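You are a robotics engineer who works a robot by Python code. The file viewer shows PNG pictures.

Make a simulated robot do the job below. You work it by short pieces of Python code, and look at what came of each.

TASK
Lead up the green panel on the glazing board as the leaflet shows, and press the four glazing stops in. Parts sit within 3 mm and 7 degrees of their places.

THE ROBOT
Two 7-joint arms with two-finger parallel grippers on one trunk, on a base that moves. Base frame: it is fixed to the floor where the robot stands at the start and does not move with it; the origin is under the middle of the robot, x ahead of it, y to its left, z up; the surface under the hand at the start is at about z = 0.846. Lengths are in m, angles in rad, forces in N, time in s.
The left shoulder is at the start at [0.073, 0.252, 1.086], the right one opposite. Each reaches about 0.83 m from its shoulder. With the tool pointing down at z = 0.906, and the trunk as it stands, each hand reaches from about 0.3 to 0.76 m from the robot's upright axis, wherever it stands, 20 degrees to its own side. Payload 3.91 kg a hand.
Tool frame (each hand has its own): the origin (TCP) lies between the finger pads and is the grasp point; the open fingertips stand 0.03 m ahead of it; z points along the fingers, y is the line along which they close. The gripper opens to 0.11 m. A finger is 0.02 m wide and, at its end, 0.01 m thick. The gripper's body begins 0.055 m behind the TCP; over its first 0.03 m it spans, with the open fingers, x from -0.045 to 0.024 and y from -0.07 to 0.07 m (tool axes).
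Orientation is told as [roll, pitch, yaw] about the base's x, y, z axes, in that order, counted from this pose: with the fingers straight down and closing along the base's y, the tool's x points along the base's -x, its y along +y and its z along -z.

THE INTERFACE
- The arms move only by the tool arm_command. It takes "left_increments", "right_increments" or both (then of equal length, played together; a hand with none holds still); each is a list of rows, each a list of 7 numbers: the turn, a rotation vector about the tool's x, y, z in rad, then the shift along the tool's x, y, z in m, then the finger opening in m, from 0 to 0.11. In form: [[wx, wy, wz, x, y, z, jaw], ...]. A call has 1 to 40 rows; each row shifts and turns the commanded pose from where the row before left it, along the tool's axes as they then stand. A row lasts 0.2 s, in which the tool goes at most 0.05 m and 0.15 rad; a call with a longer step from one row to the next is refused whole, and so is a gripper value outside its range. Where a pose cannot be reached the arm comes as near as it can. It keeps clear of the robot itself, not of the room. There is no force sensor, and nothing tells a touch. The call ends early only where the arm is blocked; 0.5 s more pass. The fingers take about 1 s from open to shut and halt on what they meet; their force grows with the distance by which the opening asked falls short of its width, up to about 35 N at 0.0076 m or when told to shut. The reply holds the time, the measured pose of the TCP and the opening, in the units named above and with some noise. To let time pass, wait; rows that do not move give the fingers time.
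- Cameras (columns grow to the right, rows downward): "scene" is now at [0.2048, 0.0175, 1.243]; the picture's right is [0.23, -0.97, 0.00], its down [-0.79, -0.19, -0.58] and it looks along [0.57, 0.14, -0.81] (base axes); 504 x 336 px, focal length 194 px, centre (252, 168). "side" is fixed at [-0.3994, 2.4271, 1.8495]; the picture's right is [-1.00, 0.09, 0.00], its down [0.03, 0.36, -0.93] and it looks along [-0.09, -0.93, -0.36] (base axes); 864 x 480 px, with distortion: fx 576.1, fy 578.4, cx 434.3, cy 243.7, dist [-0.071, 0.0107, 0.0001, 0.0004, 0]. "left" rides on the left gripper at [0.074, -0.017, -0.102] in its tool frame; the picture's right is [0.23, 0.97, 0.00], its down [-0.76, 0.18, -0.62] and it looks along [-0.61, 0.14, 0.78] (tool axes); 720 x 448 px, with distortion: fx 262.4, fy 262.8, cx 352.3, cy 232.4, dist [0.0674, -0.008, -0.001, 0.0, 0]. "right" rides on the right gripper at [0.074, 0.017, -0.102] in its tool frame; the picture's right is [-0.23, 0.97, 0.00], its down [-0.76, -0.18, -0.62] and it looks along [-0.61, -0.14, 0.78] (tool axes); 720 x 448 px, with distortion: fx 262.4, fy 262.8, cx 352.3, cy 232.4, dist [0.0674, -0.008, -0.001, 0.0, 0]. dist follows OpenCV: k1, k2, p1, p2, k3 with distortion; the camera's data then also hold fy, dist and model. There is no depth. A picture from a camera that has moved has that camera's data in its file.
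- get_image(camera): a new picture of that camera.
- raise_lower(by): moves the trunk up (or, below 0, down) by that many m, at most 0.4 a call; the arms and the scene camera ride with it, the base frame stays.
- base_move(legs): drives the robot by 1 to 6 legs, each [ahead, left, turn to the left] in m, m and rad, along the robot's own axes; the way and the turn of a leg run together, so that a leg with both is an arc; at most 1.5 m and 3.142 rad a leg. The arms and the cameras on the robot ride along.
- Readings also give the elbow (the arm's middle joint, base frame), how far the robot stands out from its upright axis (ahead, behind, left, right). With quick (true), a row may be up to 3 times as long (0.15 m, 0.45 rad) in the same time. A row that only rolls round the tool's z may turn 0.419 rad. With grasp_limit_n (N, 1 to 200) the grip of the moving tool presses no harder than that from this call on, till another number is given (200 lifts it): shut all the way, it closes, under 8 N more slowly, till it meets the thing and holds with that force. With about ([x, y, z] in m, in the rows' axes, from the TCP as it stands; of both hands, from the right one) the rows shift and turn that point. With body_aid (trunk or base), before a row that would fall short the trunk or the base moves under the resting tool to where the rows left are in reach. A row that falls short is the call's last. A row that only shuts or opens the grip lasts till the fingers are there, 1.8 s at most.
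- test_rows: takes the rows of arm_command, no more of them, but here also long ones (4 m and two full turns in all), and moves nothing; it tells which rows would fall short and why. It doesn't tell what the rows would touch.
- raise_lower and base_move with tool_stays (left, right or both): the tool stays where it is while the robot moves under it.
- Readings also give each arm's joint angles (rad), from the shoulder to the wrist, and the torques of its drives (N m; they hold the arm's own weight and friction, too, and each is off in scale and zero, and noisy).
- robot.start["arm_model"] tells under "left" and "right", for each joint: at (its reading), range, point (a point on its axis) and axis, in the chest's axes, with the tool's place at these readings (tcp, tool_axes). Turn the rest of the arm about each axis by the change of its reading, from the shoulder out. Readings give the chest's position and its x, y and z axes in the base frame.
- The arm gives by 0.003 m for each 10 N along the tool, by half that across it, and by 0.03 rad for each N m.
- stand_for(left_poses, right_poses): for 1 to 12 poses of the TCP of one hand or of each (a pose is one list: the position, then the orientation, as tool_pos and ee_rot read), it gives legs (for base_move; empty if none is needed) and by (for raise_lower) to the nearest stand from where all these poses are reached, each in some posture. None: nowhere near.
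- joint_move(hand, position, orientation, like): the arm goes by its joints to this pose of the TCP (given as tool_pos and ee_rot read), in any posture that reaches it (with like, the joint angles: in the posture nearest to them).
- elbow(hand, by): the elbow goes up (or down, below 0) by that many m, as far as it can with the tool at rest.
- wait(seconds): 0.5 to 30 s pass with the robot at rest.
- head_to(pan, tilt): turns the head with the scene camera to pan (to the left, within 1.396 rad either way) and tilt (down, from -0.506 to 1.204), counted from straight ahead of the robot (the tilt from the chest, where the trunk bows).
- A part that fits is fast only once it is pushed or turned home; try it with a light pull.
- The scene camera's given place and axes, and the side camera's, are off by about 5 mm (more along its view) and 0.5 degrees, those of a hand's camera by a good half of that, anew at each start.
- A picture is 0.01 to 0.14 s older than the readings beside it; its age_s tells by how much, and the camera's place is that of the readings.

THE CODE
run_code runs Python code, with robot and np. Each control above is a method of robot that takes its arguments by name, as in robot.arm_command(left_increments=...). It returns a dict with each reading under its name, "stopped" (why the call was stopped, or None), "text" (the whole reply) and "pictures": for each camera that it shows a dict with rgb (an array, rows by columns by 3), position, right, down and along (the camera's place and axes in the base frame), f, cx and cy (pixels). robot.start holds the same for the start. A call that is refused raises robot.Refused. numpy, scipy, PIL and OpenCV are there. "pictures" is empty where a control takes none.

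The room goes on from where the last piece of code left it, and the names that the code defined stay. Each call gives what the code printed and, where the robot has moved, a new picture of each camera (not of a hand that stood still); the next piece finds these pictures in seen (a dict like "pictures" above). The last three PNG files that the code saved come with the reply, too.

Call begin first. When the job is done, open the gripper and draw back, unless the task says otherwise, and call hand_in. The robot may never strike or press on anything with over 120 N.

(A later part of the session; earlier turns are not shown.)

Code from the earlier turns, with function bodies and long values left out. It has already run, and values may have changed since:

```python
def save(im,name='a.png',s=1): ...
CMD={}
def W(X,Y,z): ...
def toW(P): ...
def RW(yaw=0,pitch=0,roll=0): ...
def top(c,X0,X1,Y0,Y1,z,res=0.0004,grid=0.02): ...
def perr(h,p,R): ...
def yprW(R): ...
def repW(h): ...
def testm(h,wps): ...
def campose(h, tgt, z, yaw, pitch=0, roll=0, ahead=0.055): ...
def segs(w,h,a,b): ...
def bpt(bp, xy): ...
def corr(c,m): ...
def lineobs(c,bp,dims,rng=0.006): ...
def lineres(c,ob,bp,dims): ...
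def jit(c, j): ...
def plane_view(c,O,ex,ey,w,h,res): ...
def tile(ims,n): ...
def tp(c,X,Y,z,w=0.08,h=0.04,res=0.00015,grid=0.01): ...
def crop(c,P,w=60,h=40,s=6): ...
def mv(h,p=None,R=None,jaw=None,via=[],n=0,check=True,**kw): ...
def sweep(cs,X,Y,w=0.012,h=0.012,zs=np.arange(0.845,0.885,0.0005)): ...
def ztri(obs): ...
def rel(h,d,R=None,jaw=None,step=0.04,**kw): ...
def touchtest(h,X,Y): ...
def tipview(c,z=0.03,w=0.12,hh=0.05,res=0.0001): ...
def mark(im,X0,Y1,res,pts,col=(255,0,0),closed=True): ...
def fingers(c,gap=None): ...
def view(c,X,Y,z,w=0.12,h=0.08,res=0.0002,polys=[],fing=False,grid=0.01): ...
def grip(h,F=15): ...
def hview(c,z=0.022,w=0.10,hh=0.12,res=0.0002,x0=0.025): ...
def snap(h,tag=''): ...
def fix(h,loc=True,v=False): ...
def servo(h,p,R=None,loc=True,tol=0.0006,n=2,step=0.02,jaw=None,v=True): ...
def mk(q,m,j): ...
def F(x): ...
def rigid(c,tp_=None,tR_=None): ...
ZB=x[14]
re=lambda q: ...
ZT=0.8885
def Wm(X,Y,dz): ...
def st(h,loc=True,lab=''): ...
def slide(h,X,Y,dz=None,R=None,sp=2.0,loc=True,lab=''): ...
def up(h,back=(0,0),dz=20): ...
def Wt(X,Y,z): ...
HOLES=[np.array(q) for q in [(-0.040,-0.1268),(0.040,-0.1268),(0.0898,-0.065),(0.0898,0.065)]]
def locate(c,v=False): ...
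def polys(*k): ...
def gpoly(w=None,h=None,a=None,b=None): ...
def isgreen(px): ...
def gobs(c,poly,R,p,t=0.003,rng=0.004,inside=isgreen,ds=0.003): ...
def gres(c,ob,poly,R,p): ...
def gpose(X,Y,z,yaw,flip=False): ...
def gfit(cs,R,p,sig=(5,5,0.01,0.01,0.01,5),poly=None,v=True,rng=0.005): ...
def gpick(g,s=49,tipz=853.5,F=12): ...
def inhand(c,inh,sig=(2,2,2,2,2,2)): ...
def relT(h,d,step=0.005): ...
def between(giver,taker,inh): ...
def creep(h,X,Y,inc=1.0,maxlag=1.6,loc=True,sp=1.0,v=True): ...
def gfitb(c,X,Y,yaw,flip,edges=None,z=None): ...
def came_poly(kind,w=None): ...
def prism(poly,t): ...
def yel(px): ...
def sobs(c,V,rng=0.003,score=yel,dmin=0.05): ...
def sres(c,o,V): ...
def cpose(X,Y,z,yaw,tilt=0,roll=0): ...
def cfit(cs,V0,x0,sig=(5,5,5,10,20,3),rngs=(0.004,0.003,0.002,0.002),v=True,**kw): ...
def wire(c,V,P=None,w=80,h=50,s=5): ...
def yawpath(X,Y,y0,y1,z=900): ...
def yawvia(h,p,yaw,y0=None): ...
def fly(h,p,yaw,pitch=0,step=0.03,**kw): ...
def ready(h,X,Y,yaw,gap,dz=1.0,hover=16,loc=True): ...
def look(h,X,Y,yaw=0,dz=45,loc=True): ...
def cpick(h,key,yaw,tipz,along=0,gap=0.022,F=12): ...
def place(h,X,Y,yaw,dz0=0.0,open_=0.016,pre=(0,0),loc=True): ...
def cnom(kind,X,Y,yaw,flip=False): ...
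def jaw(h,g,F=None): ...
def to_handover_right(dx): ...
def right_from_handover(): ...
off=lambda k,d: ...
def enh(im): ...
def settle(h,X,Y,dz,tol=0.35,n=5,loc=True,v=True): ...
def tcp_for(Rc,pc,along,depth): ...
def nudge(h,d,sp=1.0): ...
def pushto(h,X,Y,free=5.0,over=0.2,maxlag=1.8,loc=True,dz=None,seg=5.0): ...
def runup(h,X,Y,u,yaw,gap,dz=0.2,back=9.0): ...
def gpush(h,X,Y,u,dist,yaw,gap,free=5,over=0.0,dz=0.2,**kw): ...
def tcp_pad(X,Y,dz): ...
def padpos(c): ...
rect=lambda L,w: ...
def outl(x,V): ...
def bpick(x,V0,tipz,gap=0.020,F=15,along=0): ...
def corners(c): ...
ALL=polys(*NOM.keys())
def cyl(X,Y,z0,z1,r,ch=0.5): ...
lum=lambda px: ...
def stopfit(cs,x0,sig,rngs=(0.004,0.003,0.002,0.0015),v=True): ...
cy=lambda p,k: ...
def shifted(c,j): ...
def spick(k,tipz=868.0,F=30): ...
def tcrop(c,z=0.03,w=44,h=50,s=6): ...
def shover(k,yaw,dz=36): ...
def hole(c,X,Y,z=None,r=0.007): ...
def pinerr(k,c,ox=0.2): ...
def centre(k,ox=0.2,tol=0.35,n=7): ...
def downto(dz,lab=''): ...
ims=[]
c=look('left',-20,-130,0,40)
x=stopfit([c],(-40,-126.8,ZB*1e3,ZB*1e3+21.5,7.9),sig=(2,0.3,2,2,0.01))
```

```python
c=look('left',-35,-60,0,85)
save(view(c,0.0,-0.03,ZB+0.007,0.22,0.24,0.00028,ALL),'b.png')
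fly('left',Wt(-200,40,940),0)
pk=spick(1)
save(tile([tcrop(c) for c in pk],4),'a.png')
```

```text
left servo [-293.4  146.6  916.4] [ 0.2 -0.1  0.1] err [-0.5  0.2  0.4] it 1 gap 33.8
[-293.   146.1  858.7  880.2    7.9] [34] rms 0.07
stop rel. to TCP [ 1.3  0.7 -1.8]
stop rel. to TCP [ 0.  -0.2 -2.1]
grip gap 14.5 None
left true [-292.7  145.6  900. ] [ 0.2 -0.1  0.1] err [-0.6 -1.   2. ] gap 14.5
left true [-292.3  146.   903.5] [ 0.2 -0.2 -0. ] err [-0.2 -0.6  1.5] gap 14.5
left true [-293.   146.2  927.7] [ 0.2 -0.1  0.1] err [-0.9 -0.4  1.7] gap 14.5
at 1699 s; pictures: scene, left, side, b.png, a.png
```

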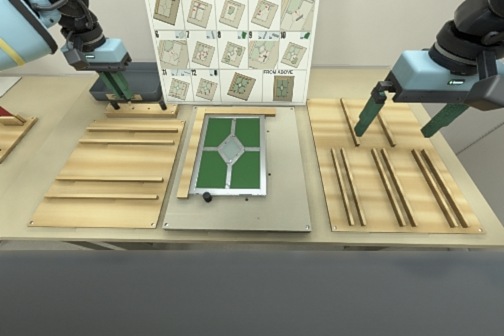

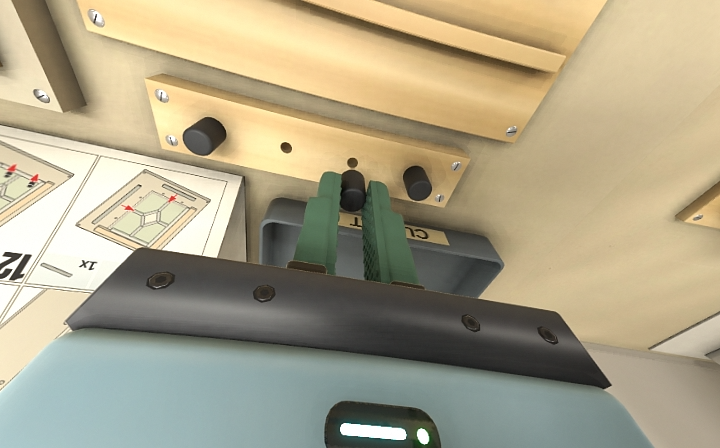

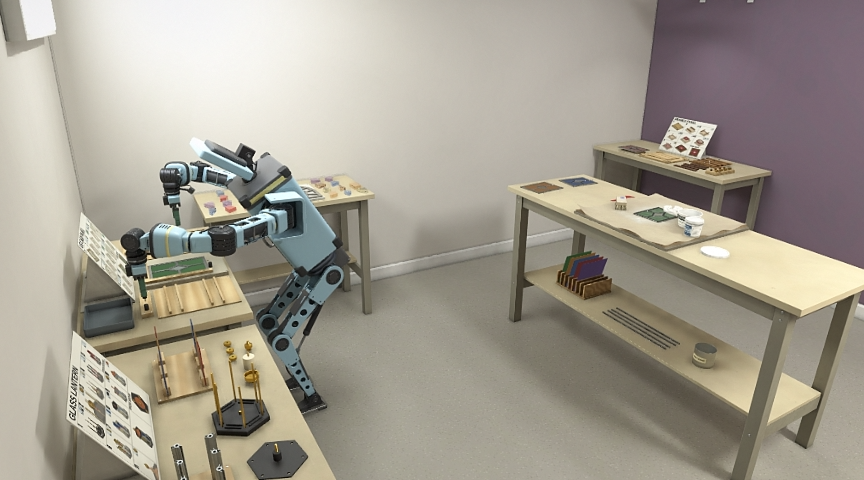

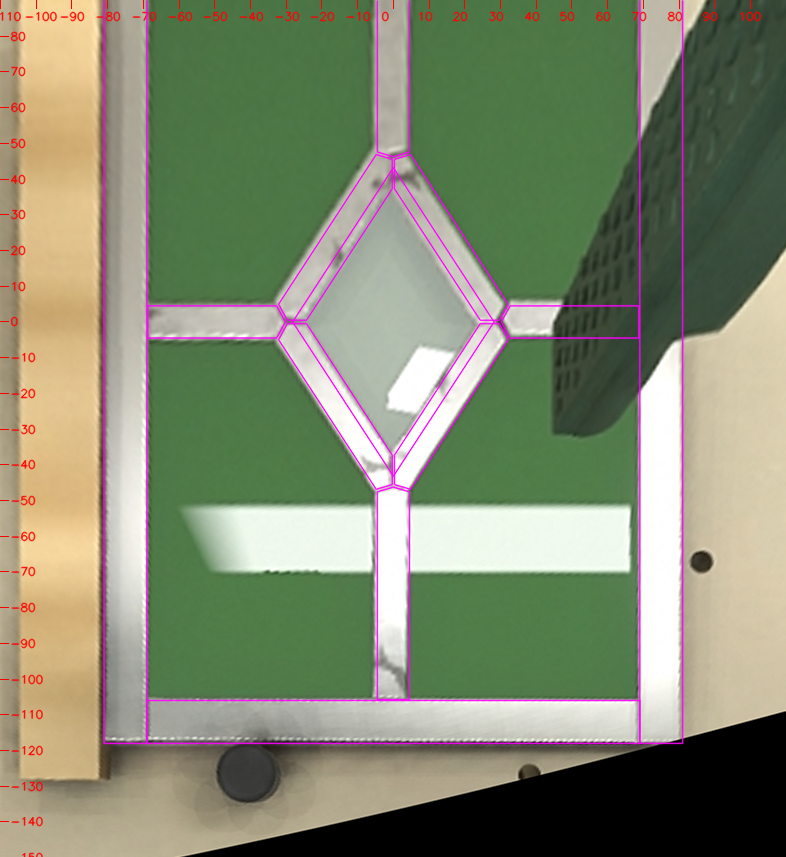

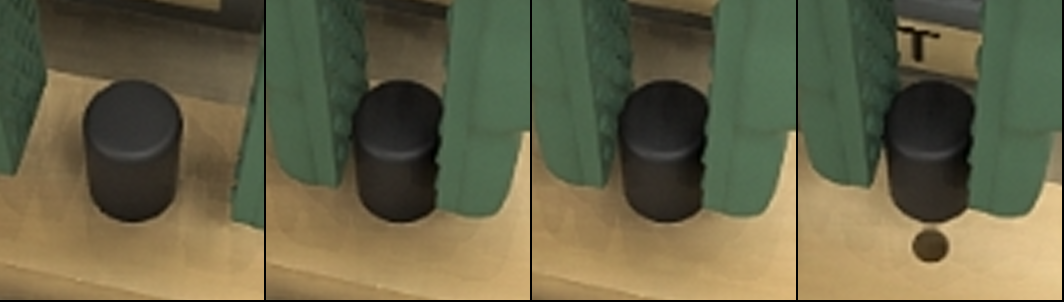

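```python
def enter(k,yaw,ds,ox=0.2):
    h='left'; X,Y=HOLES[k]*1e3
    fly(h,Wm(X,Y,ds+45),yaw,step=0.025)
    servo(h,Wm(X,Y,ds+29),RW(yaw),n=1,step=0.008)
    c=centre(k,ox); ims=[tcrop(c,0.045,50,55,5)]
    off0=(c['tp'][2]-CMD[h][0][2])*1e3
    for d in (22,17,14,12,10):
        c=downto(ds+d); ims.append(tcrop(c,0.045,50,55,5))
        lag=(c['tp'][2]-CMD[h][0][2])*1e3
        if d<=14 and lag>max(off0,0)+2.2: print('RESIST'); break
    return ims
fly('left',Wt(-260,60,935),0,step=0.02)
ims=enter(1,0,11.6)
save(tile(ims,3),'a.png')
```

```text
left servo [  39.4 -126.8  929.6] [-0.1  0.   0.3] err [-0.6 -0.   0.5] it 1 gap 14.5
pin->hole [0.8  0.42] z 41.3
pin->hole [ 0.44 -0.59] z 41.0
pin->hole [0.4  0.79] z 41.4
pin->hole [-0.75 -0.22] z 41.8
pin->hole [0.22 0.02] z 41.0
z33.6 left tip (40.0 -126.9 33.5) lag (-0.7 -0.4 -0.1) ypr [-0.1  0.   0.3] gap 14.5
z28.6 left tip (39.8 -127.1 29.6) lag (-0.9 -0.6 1.0) ypr [-0.1  0.   0.3] gap 14.5
z25.6 left tip (39.9 -127.0 26.7) lag (-0.8 -0.5 1.1) ypr [-0.1  0.   0.3] gap 14.5
z23.6 left tip (39.9 -126.8 24.3) lag (-0.8 -0.3 0.7) ypr [-0.   0.1  0.3] gap 14.5
z21.6 left tip (40.0 -126.2 21.7) lag (-0.7 0.2 0.1) ypr [-0.1  0.   0.3] gap 14.5
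at 1711 s; pictures: scene, left, side, a.png
```

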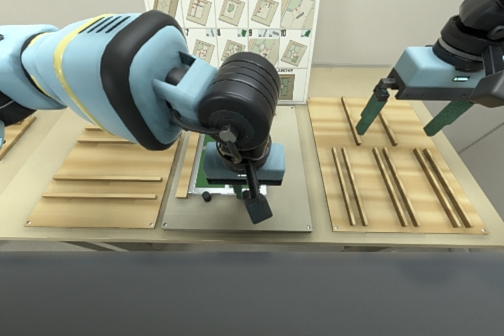

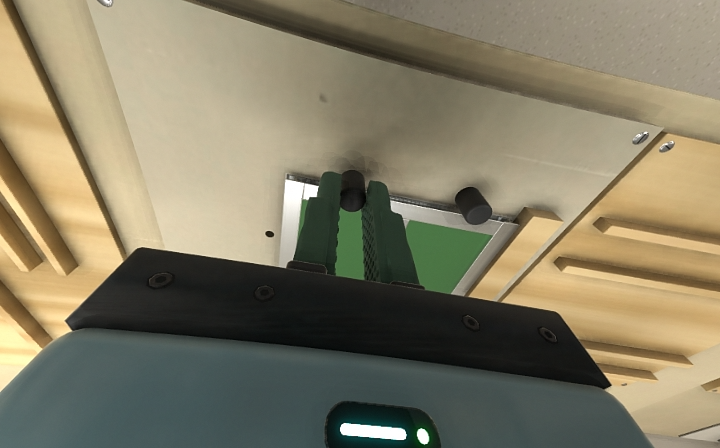

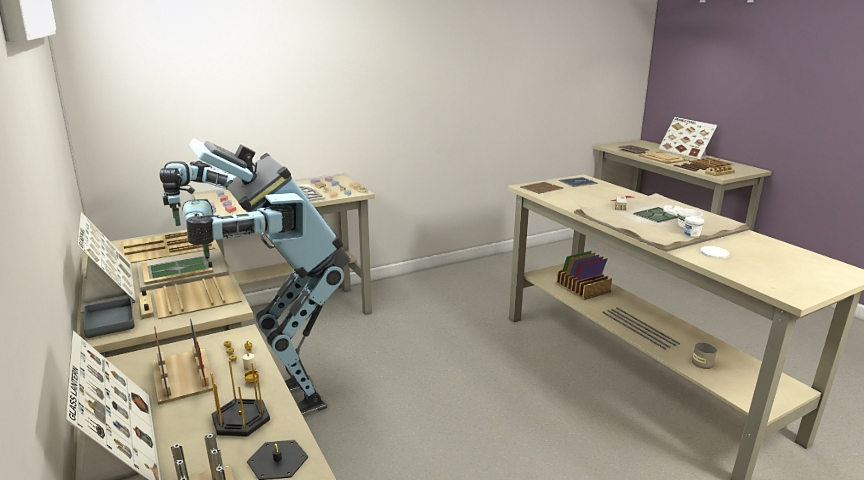

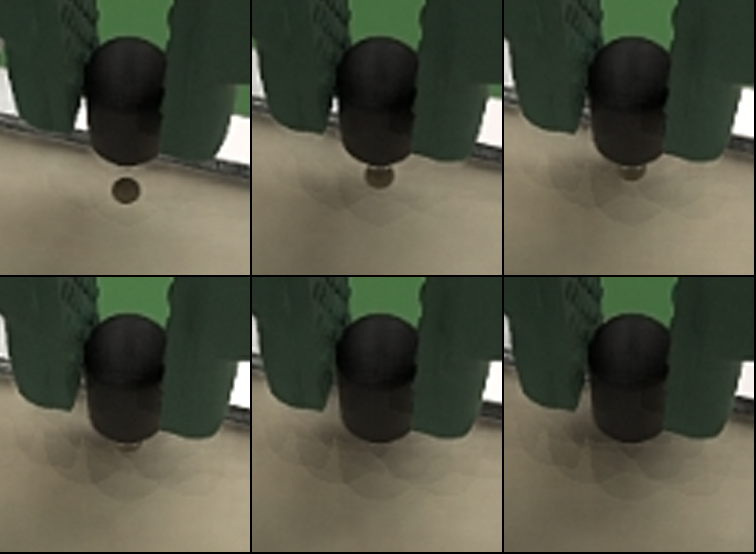

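```python
def seat(ds,base=0.0):
    ims=[]
    for d in (8,6,4,2,0):
        c=downto(ds+d-base); lag=(c['tp'][2]-CMD['left'][0][2])*1e3-base
        if d>0 and lag>2.5: print('RESIST early'); return False,[tcrop(c,0.045,50,55,5)]
    ims.append(tcrop(c,0.045,50,55,5))
    for d in (-2.5,-5,-7.5):
        c=downto(ds+d-base)
    ims.append(tcrop(c,0.045,50,55,5))
    for d in (-2,1,3):
        c=downto(ds+d-base)
    ims.append(tcrop(c,0.045,50,55,5))
    return True,ims
ok,ims=seat(11.6,0.4)
save(tile(ims,3),'a.png')
```

```text
z19.2 left tip (39.8 -127.2 20.2) lag (-0.9 -0.7 1.0) ypr [-0.1  0.   0.3] gap 14.5
z17.2 left tip (40.1 -125.8 17.9) lag (-0.7 0.7 0.7) ypr [-0.2  0.   0.3] gap 14.5
z15.2 left tip (39.8 -126.5 16.4) lag (-1.0 0.0 1.2) ypr [-0.1  0.   0.2] gap 14.5
z13.2 left tip (39.8 -126.4 14.1) lag (-0.9 0.1 0.9) ypr [-0.1 -0.   0.3] gap 14.5
z11.2 left tip (39.9 -126.5 12.1) lag (-0.8 -0.0 0.9) ypr [-0.1 -0.   0.3] gap 14.5
z8.7 left tip (40.0 -126.6 11.5) lag (-0.7 -0.1 2.8) ypr [-0.  -0.1  0.5] gap 14.5
z6.2 left tip (39.9 -126.6 11.5) lag (-0.8 -0.1 5.3) ypr [-0.1  0.   0.4] gap 14.5
z3.7 left tip (39.9 -126.6 11.5) lag (-0.8 -0.1 7.8) ypr [-0.1 -0.   0.3] gap 14.5
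z9.2 left tip (39.8 -126.7 11.7) lag (-1.0 -0.2 2.5) ypr [-0.1  0.   0.2] gap 14.5
z12.2 left tip (39.8 -126.6 11.6) lag (-0.9 -0.2 -0.6) ypr [-0.1  0.1  0.2] gap 14.5
z14.2 left tip (39.6 -126.6 15.1) lag (-1.1 -0.1 0.9) ypr [-0.1 -0.1  0.3] gap 14.5
at 1718 s; pictures: scene, left, side, a.png
```

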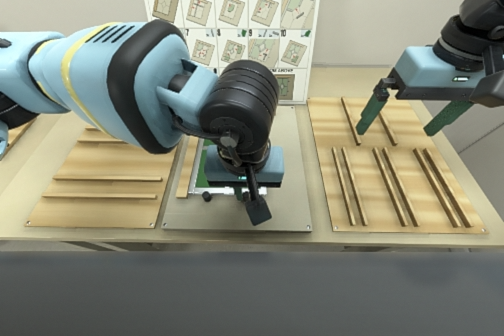

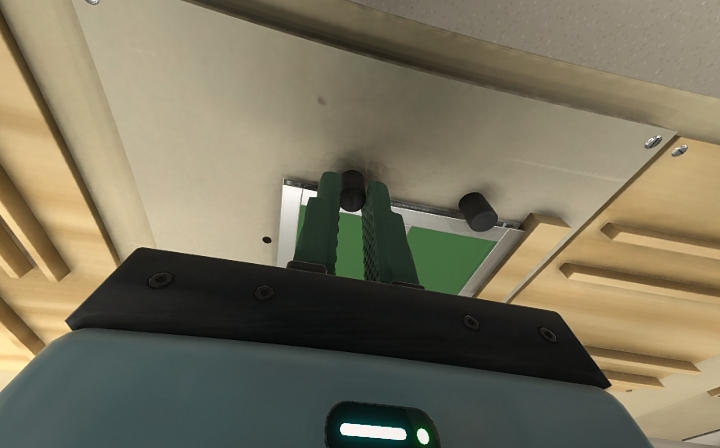

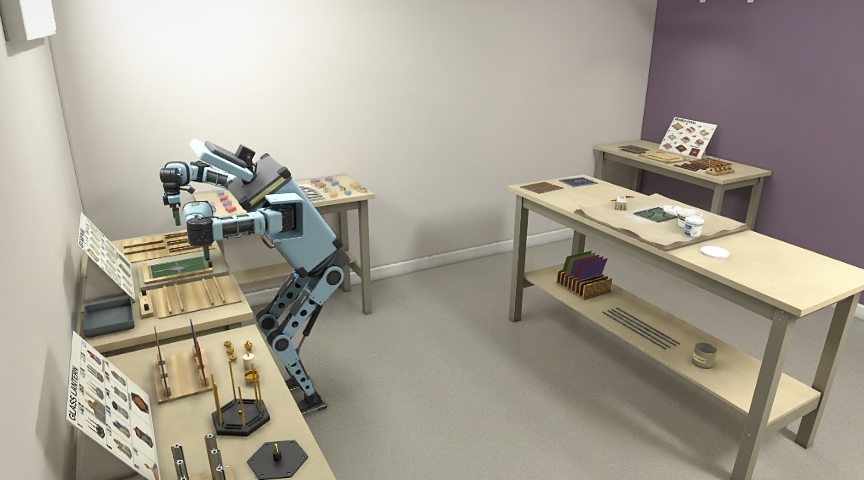

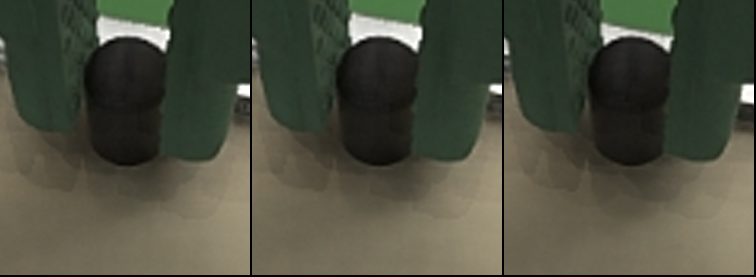

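```python
for dz in (13,12,11,10,9,6.5,4,9,10.8):
    c=downto(dz)
ims=[tcrop(c,0.045,50,55,5)]
jaw('left',0.022); c=st('left'); ims.append(tcrop(c,0.045,50,55,5))
grip('left',2); c=st('left'); ims.append(tcrop(c,0.045,50,55,5))
for dz in (12.5,14,16):
    c=downto(dz); ims.append(tcrop(c,0.045,50,55,5))
save(tile(ims,3),'a.png')
```

```text
z13.0 left tip (39.8 -126.3 13.3) lag (-0.9 0.2 0.3) ypr [-0.1 -0.   0.3] gap 14.5
z12.0 left tip (39.8 -126.2 12.2) lag (-0.9 0.2 0.2) ypr [-0.1 -0.   0.3] gap 14.5
z11.0 left tip (39.9 -126.8 11.6) lag (-0.8 -0.3 0.6) ypr [-0.  -0.   0.3] gap 14.5
z10.0 left tip (40.0 -126.7 11.7) lag (-0.7 -0.2 1.7) ypr [-0.   0.   0.3] gap 14.5
z9.0 left tip (39.9 -126.7 11.6) lag (-0.8 -0.2 2.6) ypr [0.  0.  0.3] gap 14.5
z6.5 left tip (39.9 -126.8 11.7) lag (-0.8 -0.3 5.2) ypr [ 0.  -0.   0.3] gap 14.5
z4.0 left tip (39.9 -126.8 11.6) lag (-0.8 -0.3 7.6) ypr [ 0.  -0.1  0.3] gap 14.5
z9.0 left tip (39.9 -126.7 11.6) lag (-0.8 -0.2 2.6) ypr [-0.  -0.1  0.3] gap 14.5
z10.8 left tip (39.9 -126.7 11.6) lag (-0.8 -0.3 0.8) ypr [ 0.  -0.   0.3] gap 14.5
 left tip (39.7 -125.3 12.4) lag (-1.0 1.1 1.6) ypr [-0.1 -0.   0.2] gap 22.4
grip gap 15.5 None
 left tip (39.8 -126.5 12.2) lag (-0.9 0.0 1.4) ypr [-0.  -0.1  0.2] gap 15.5
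z12.5 left tip (39.8 -126.5 12.2) lag (-0.9 0.0 -0.3) ypr [-0.  -0.1  0.2] gap 15.5
z14.0 left tip (39.8 -126.3 13.9) lag (-1.0 0.1 -0.1) ypr [-0.1 -0.   0.2] gap 15.5
z16.0 left tip (39.8 -126.0 15.4) lag (-0.9 0.4 -0.6) ypr [-0.  -0.   0.2] gap 15.6
at 1727 s; pictures: scene, side, a.png
```

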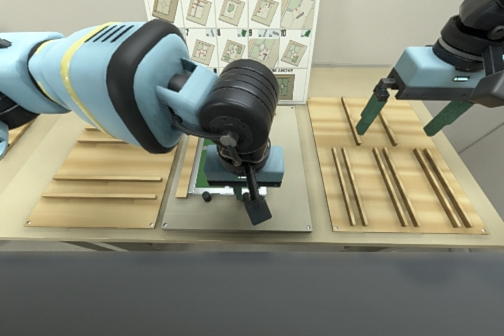

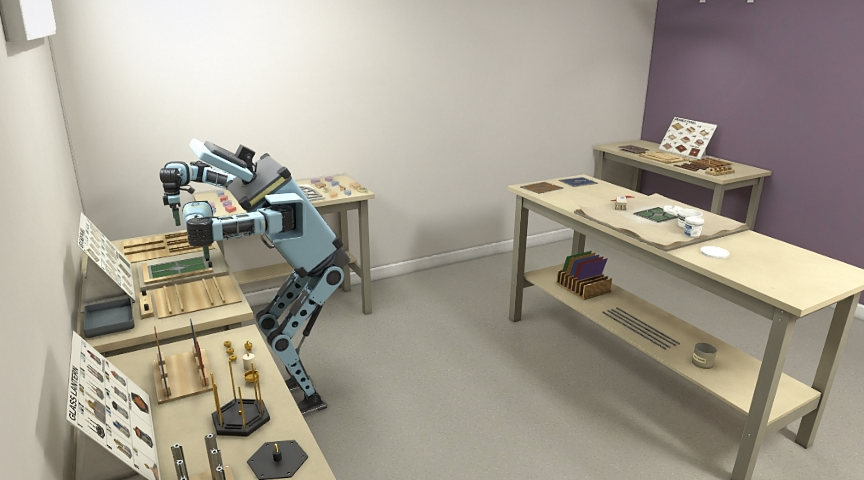

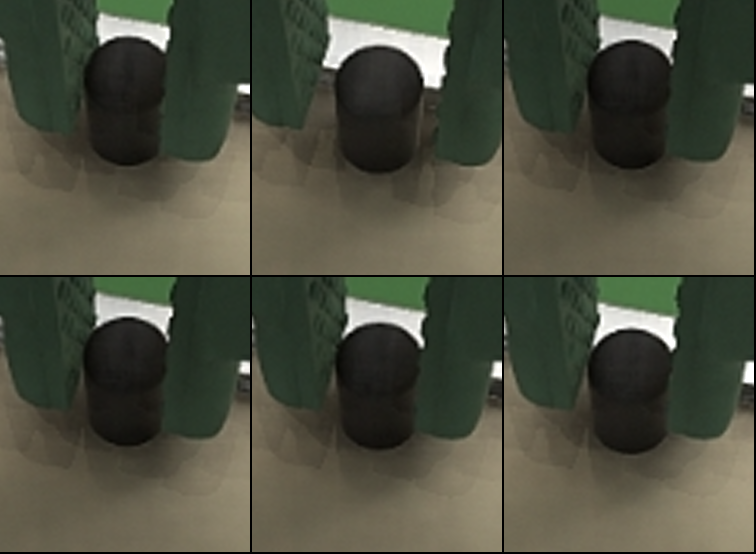

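```python
jaw('left',0.034,F=30)
rel('left',(0,0,28),step=0.008); HFREE={2,3}
c=look('left',10,-130,0,40)
for k in (0,1):
    x=stopfit([c],(*HOLES[k]*1e3,ZB*1e3,ZB*1e3+21.5,7.9),sig=(2,0.1,2,2,0.01))
fly('left',Wt(-200,40,940),0)
pk=spick(0)
save(tile([tcrop(c) for c in pk],4),'a.png')
```

```text
[ -39.6 -126.8  858.5  880.2    7.9] [33] rms 0.15
[  40.2 -126.8  858.5  879.9    7.9] [29] rms 0.06
left servo [-337.7  147.5  916.2] [ 0.4  0.1 -0. ] err [0.2 1.  0.2] it 1 gap 33.6
[-338.1  146.4  858.7  880.2    7.9] [35] rms 0.07
stop rel. to TCP [ 0.6 -1.2 -0.3]
stop rel. to TCP [-0.5 -0.1 -0.2]
grip gap 14.5 None
left true [-338.2  145.7  898.1] [0.3 0.2 0.1] err [-0.5  0.1  0.1] gap 14.5
left true [-337.2  145.9  901.4] [0.3 0.1 0. ] err [ 0.5  0.3 -0.6] gap 14.5
left true [-337.   145.6  926.7] [ 0.3  0.2 -0. ] err [ 0.7 -0.   0.7] gap 14.5
at 1745 s; pictures: scene, left, side, a.png
```

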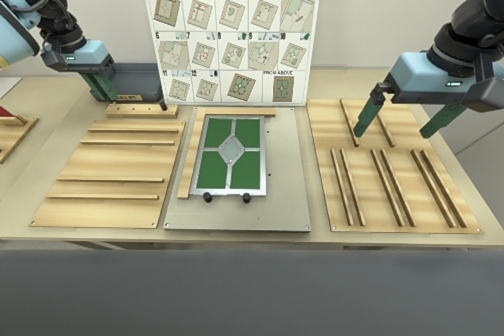

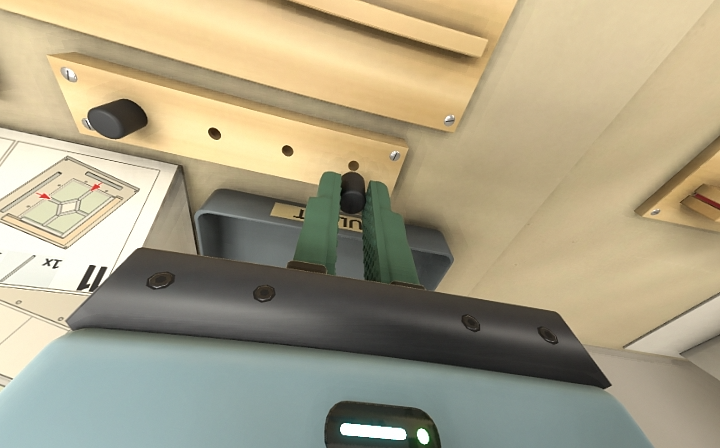

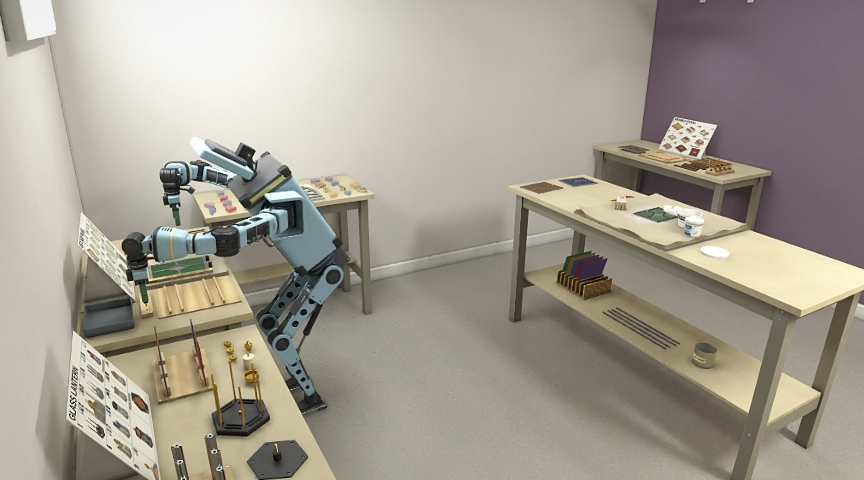

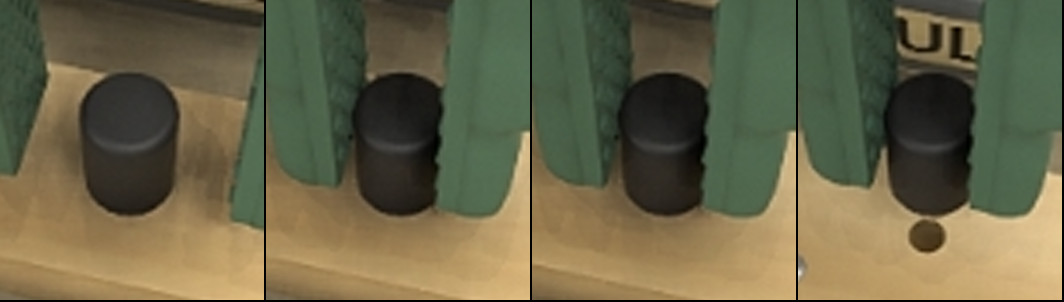

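```python
fly('right',W(0.38,-0.05,1.0),0)
fly('left',Wt(-300,60,940),0,step=0.02)
fly('left',Wm(-60,0,75),45,step=0.03)
fly('left',Wm(60,40,65),90,step=0.025)
ims=enter(3,90,9.7)
save(tile(ims,3),'a.png')
```

```text
left servo [ 89.8  65.6 927.6] [90.  -0.2  0.1] err [0.  0.6 0.4] it 1 gap 14.5
pin->hole [-0.01 -0.48] z 38.8
pin->hole [0.1  0.48] z 38.6
pin->hole [-0.07 -0.74] z 39.5
pin->hole [-0.02  0.42] z 37.8
pin->hole [ 0.17 -0.22] z 37.7
z31.7 left tip (90.5 65.4 31.7) lag (0.7 0.6 0.0) ypr [90.  -0.3  0.1] gap 14.5
z26.7 left tip (90.7 65.5 26.6) lag (0.9 0.7 -0.1) ypr [90.1 -0.2  0.1] gap 14.5
z23.7 left tip (90.7 65.7 23.8) lag (0.9 0.9 0.1) ypr [90.  -0.2  0.1] gap 14.5
z21.7 left tip (90.3 65.4 21.8) lag (0.5 0.7 0.1) ypr [90.  -0.1  0.1] gap 14.5
z19.7 left tip (89.9 64.6 20.2) lag (0.1 -0.2 0.5) ypr [90.1  0.  -0.1] gap 14.5
at 1761 s; pictures: scene, right, left, side, a.png
```

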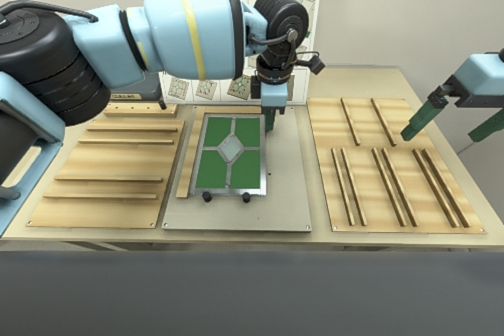

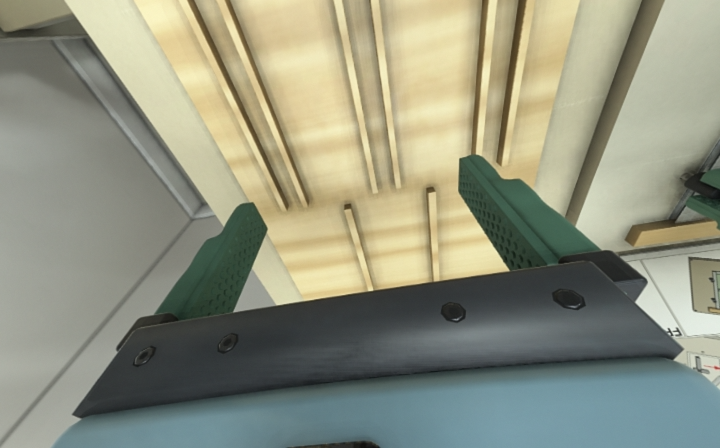

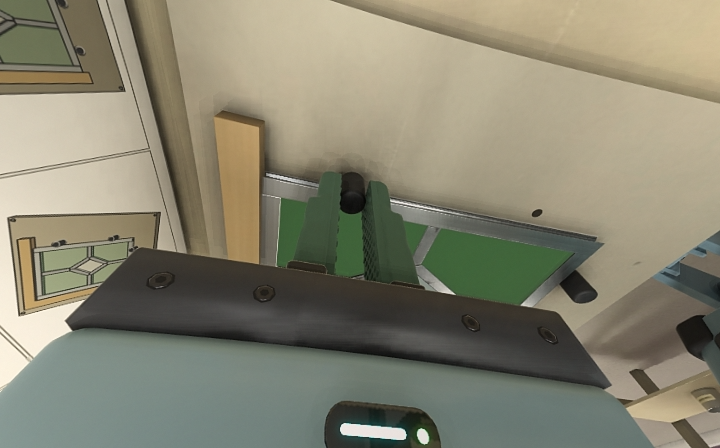

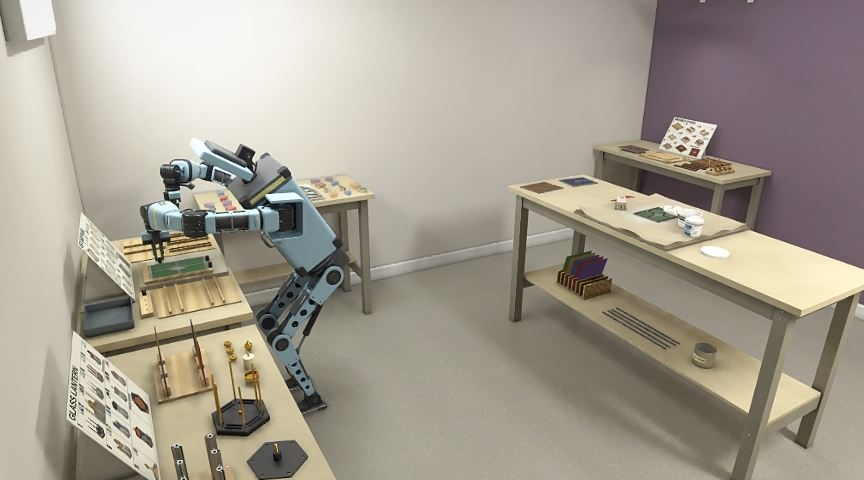

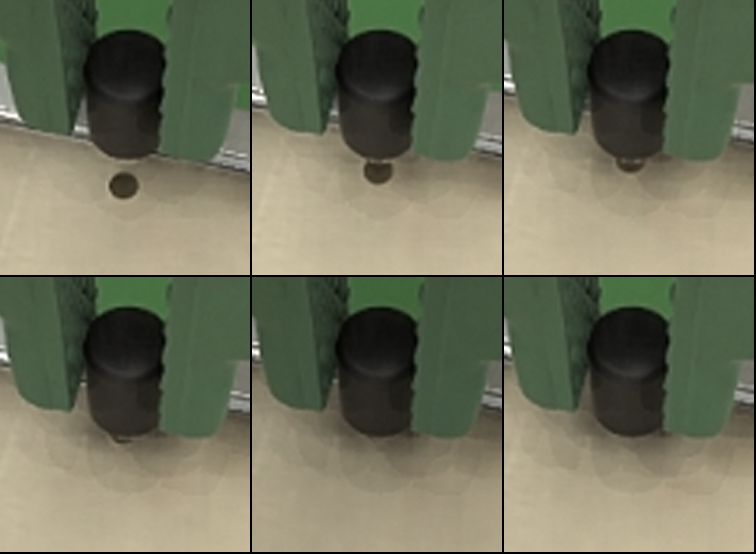

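```python
def seat(ds,base=0.0):
    for d in (8,6,4,2,0):
        c=downto(ds+d-base); lag=(c['tp'][2]-CMD['left'][0][2])*1e3-base
        if d>0 and lag>2.5: print('RESIST early'); return False,[tcrop(c,0.045,50,55,5)]
    for d in (-2.5,-5,-7.5):
        c=downto(ds+d-base)
    ims=[tcrop(c,0.045,50,55,5)]
    if (c['tp'][2]-ZT)*1e3>ds+1.5: print('not down'); return False,ims
    for d in (-3,-0.5): c=downto(ds+d-base)
    jaw('left',0.022); grip('left',2); c=st('left'); ims.append(tcrop(c,0.045,50,55,5)); ca=c
    for d in (2,4.5): c=downto(ds+d-base)
    ims.append(tcrop(c,0.045,50,55,5))
    return True,ims
ok,ims=seat(9.7,0.1)
save(tile(ims,3),'a.png')
```

```text
z17.6 left tip (89.9 64.6 17.8) lag (0.1 -0.1 0.2) ypr [90.1  0.  -0. ] gap 14.5
z15.6 left tip (89.6 64.5 16.6) lag (-0.2 -0.2 1.0) ypr [90.   0.1  0. ] gap 14.5
z13.6 left tip (89.9 65.1 14.2) lag (0.1 0.3 0.6) ypr [90.   0.   0.1] gap 14.5
z11.6 left tip (89.9 65.2 12.2) lag (0.1 0.4 0.6) ypr [90.   0.1  0.1] gap 14.5
z9.6 left tip (89.9 64.8 10.3) lag (0.1 0.0 0.7) ypr [90.  0.  0.] gap 14.5
z7.1 left tip (90.2 65.0 10.6) lag (0.4 0.2 3.5) ypr [90.1  0.  -0.1] gap 14.5
z4.6 left tip (90.3 65.0 10.6) lag (0.5 0.2 6.0) ypr [90.1  0.  -0.1] gap 14.5
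z2.1 left tip (90.3 65.0 10.5) lag (0.5 0.3 8.4) ypr [90.1  0.  -0.1] gap 14.5
z6.6 left tip (90.3 65.0 10.6) lag (0.5 0.3 4.0) ypr [90.   0.  -0.1] gap 14.5
z9.1 left tip (90.6 65.0 10.6) lag (0.8 0.3 1.5) ypr [89.9  0.1 -0.1] gap 14.5
grip gap 15.2 None
 left tip (88.3 64.9 8.6) lag (-1.5 0.1 -0.5) ypr [89.9  0.  -0.1] gap 15.2
z11.6 left tip (88.6 64.7 10.2) lag (-1.2 -0.1 -1.4) ypr [90.  -0.2  0.1] gap 15.8
z14.1 left tip (88.8 64.3 12.6) lag (-1.0 -0.5 -1.5) ypr [90.  -0.2  0. ] gap 15.9
at 1772 s; pictures: scene, left, side, a.png
```

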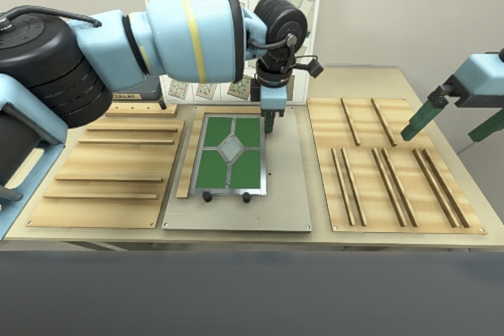

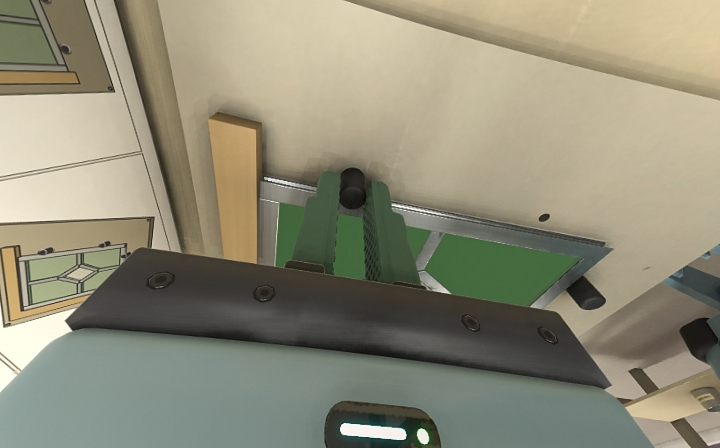

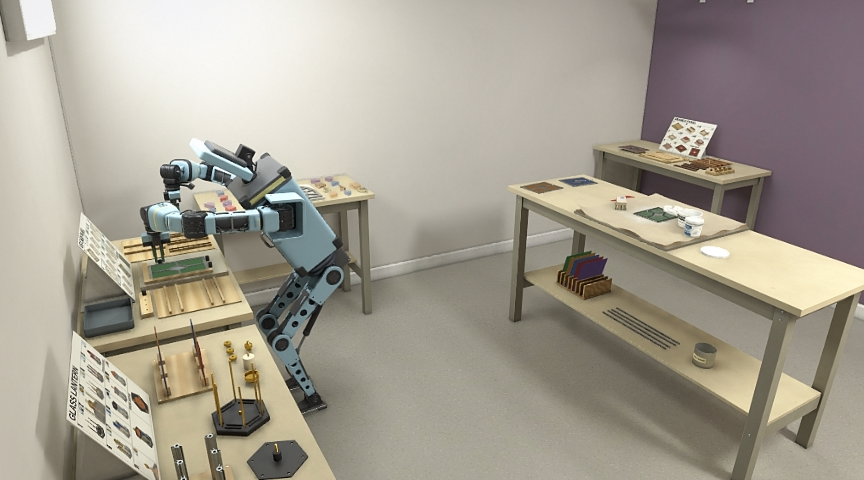

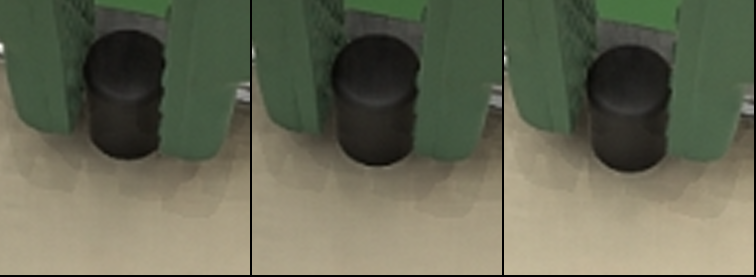

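```python
jaw('left',0.034,F=30)
rel('left',(0,0,30),step=0.008); HFREE={2}
c=look('left',85,10,90,40)
x=stopfit([c],(*HOLES[3]*1e3,ZB*1e3,ZB*1e3+21.5,7.9),sig=(0.1,2,2,2,0.01))
save(wire(c,cyl(*x),w=40,h=45,s=8),'b.png')
fly('left',Wm(-60,0,75),45)
fly('left',Wt(-200,60,940),0)
pk=spick(3)
save(tile([tcrop(c) for c in pk],4),'a.png')
```

```text
[ 89.8  65.2 858.1 880.1   7.9] [28] rms 0.05
left servo [-202.3  146.9  915.9] [-0.2 -0.2  0.3] err [ 0.7  0.3 -0.1] it 1 gap 33.8
[-202.6  147.7  858.7  880.2    7.9] [36] rms 0.07
stop rel. to TCP [-0.3 -0.3  0.3]
grip gap 14.6 None
left true [-201.7  146.4  897.5] [-0.1  0.   0.2] err [ 0.9 -1.2 -0.5] gap 14.6
left true [-201.8  146.4  903. ] [-0.1 -0.1  0.1] err [ 0.8 -1.3  1. ] gap 14.6
left true [-202.1  145.9  926.7] [-0.1 -0.   0.1] err [ 0.5 -1.8  0.7] gap 14.6
at 1790 s; pictures: scene, left, side, b.png, a.png
```

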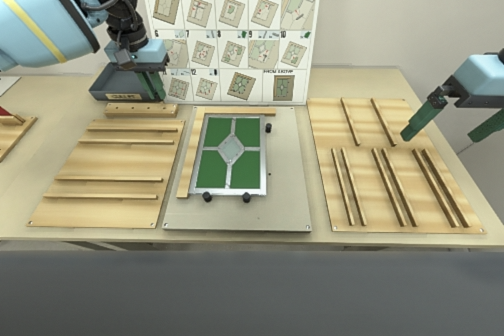

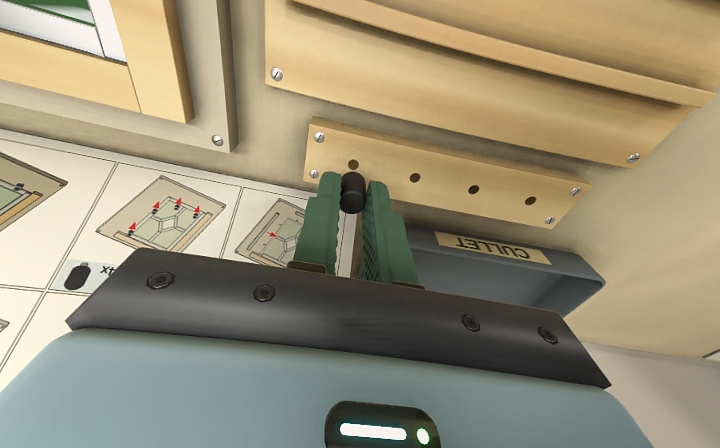

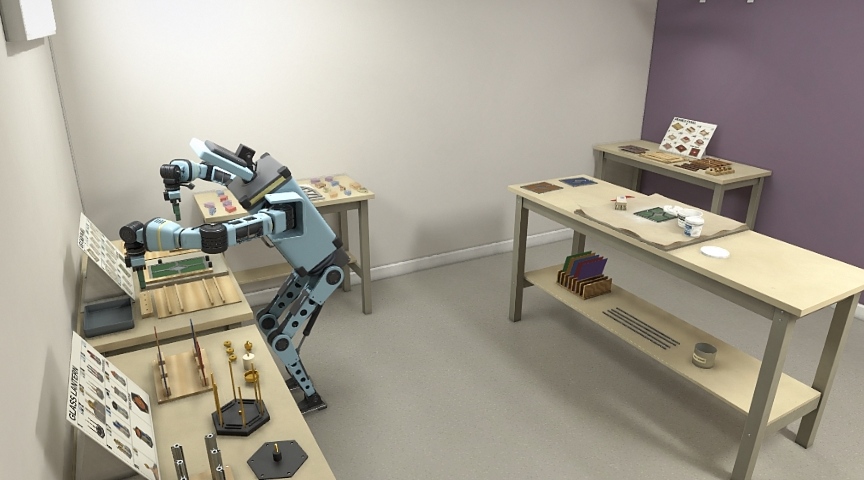

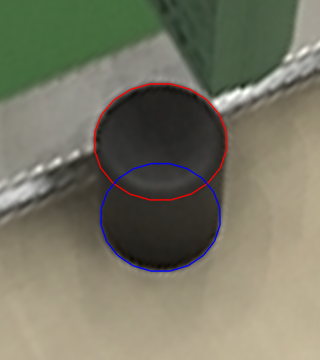

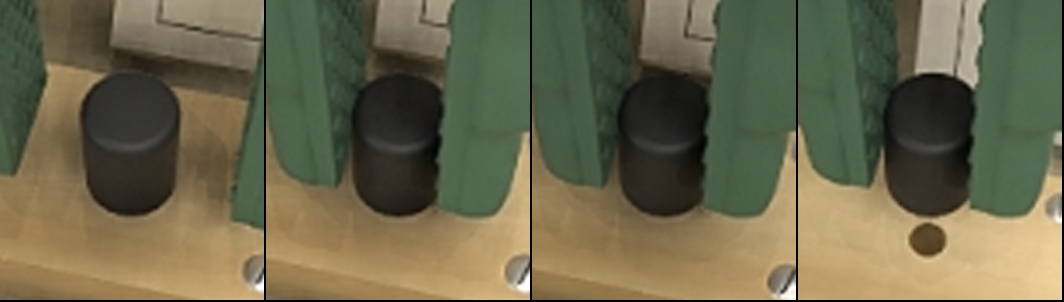

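```python
fly('left',Wt(-190,60,940),0,step=0.02)
fly('left',Wm(-40,-30,75),45,step=0.03)
fly('left',Wm(70,-55,65),90,step=0.025)
ims=enter(2,90,9.7,ox=0.3)
save(tile(ims,3),'a.png')
```

```text
left servo [ 89.4 -64.4 928.4] [89.8 -0.1 -0. ] err [-0.4  0.6  1.2] it 1 gap 14.6
pin->hole [ 0.17 -0.66] z 40.0
pin->hole [-0.75  0.24] z 38.8
pin->hole [0.26 0.37] z 38.5
pin->hole [-0.72  0.29] z 38.7
pin->hole [-0.73  0.33] z 38.7
pin->hole [ 0.66 -0.61] z 38.7
pin->hole [-0.34  0.33] z 38.8
z31.7 left tip (90.5 -64.4 32.7) lag (1.6 0.7 1.0) ypr [89.8 -0.1 -0.1] gap 14.6
z26.7 left tip (90.2 -64.8 27.1) lag (1.3 0.2 0.4) ypr [89.8 -0.1 -0. ] gap 14.6
z23.7 left tip (91.2 -65.4 24.1) lag (2.3 -0.4 0.4) ypr [89.8 -0.1 -0. ] gap 14.6
z21.7 left tip (90.6 -64.8 20.9) lag (1.6 0.2 -0.8) ypr [89.8 -0.1 -0.1] gap 14.6
z19.7 left tip (89.8 -64.8 19.5) lag (0.9 0.2 -0.2) ypr [89.7 -0.1 -0.1] gap 14.6
at 1803 s; pictures: scene, left, side, a.png
```

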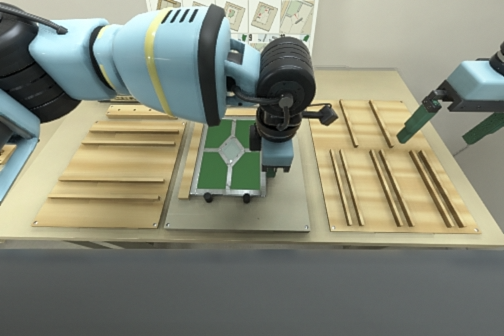

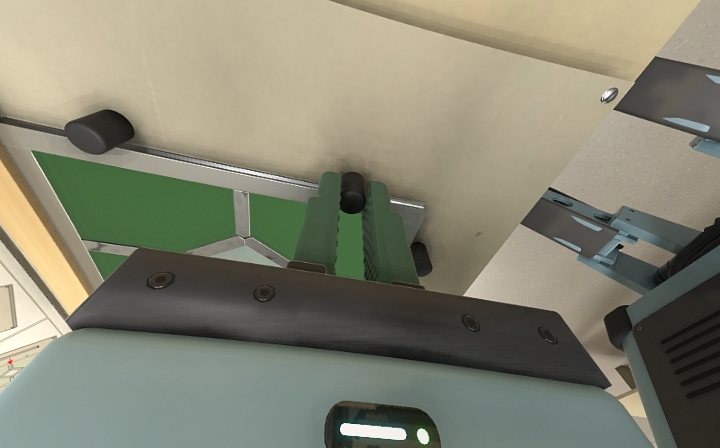

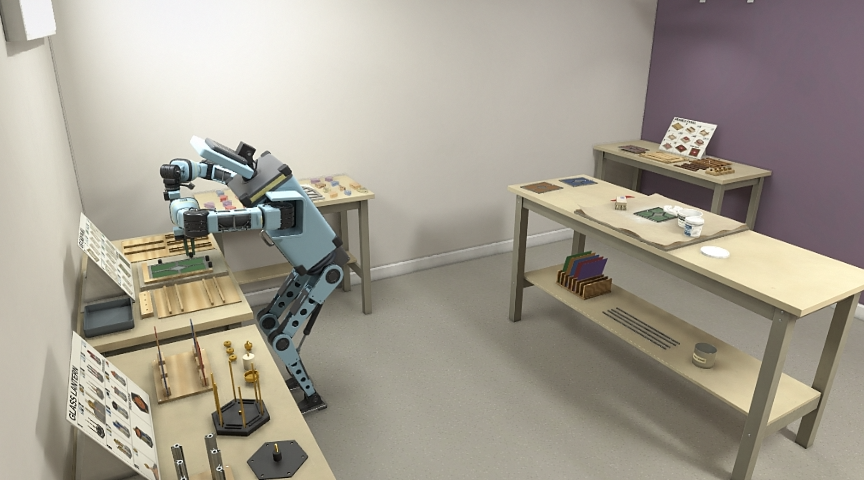

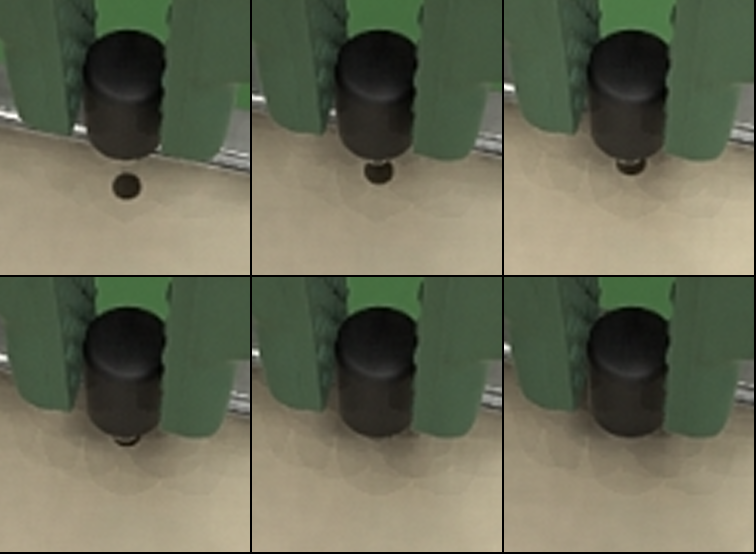

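```python
HFREE=set()
ok,ims=seat(9.7,0.1)
save(tile(ims,3),'a.png')
```

```text
z17.6 left tip (91.3 -64.0 16.7) lag (2.4 1.1 -0.9) ypr [89.8 -0.1 -0. ] gap 14.6
z15.6 left tip (89.8 -64.0 15.0) lag (0.9 1.0 -0.6) ypr [89.8 -0.1 -0. ] gap 14.6
z13.6 left tip (89.4 -64.6 13.0) lag (0.5 0.4 -0.6) ypr [89.8 -0.1 -0.1] gap 14.6
z11.6 left tip (90.2 -65.3 10.8) lag (1.3 -0.3 -0.8) ypr [89.8 -0.1  0. ] gap 14.6
z9.6 left tip (90.3 -64.1 9.9) lag (1.4 0.9 0.3) ypr [89.8 -0.1 -0.1] gap 14.5
z7.1 left tip (90.3 -64.2 9.9) lag (1.4 0.9 2.8) ypr [89.8 -0.1 -0. ] gap 14.5
z4.6 left tip (90.3 -64.4 9.9) lag (1.4 0.7 5.3) ypr [89.8 -0.1 -0.2] gap 14.5
z2.1 left tip (89.8 -64.1 10.0) lag (0.9 0.9 7.9) ypr [89.7 -0.1 -0.2] gap 14.5
z6.6 left tip (89.8 -64.1 10.1) lag (0.9 0.9 3.5) ypr [89.7 -0.1 -0.1] gap 14.5
z9.1 left tip (89.8 -64.1 10.1) lag (0.9 0.9 1.0) ypr [89.7 -0.1 -0.1] gap 14.5
grip gap 15.5 None
 left tip (90.5 -64.4 10.2) lag (1.5 0.6 1.1) ypr [89.7  0.2  0.1] gap 15.5
z11.6 left tip (90.4 -64.4 10.6) lag (1.5 0.6 -1.0) ypr [89.7  0.1  0.2] gap 15.4
z14.1 left tip (89.7 -64.8 11.8) lag (0.8 0.2 -2.3) ypr [89.7  0.2  0.1] gap 15.5
at 1812 s; pictures: scene, left, side, a.png
```

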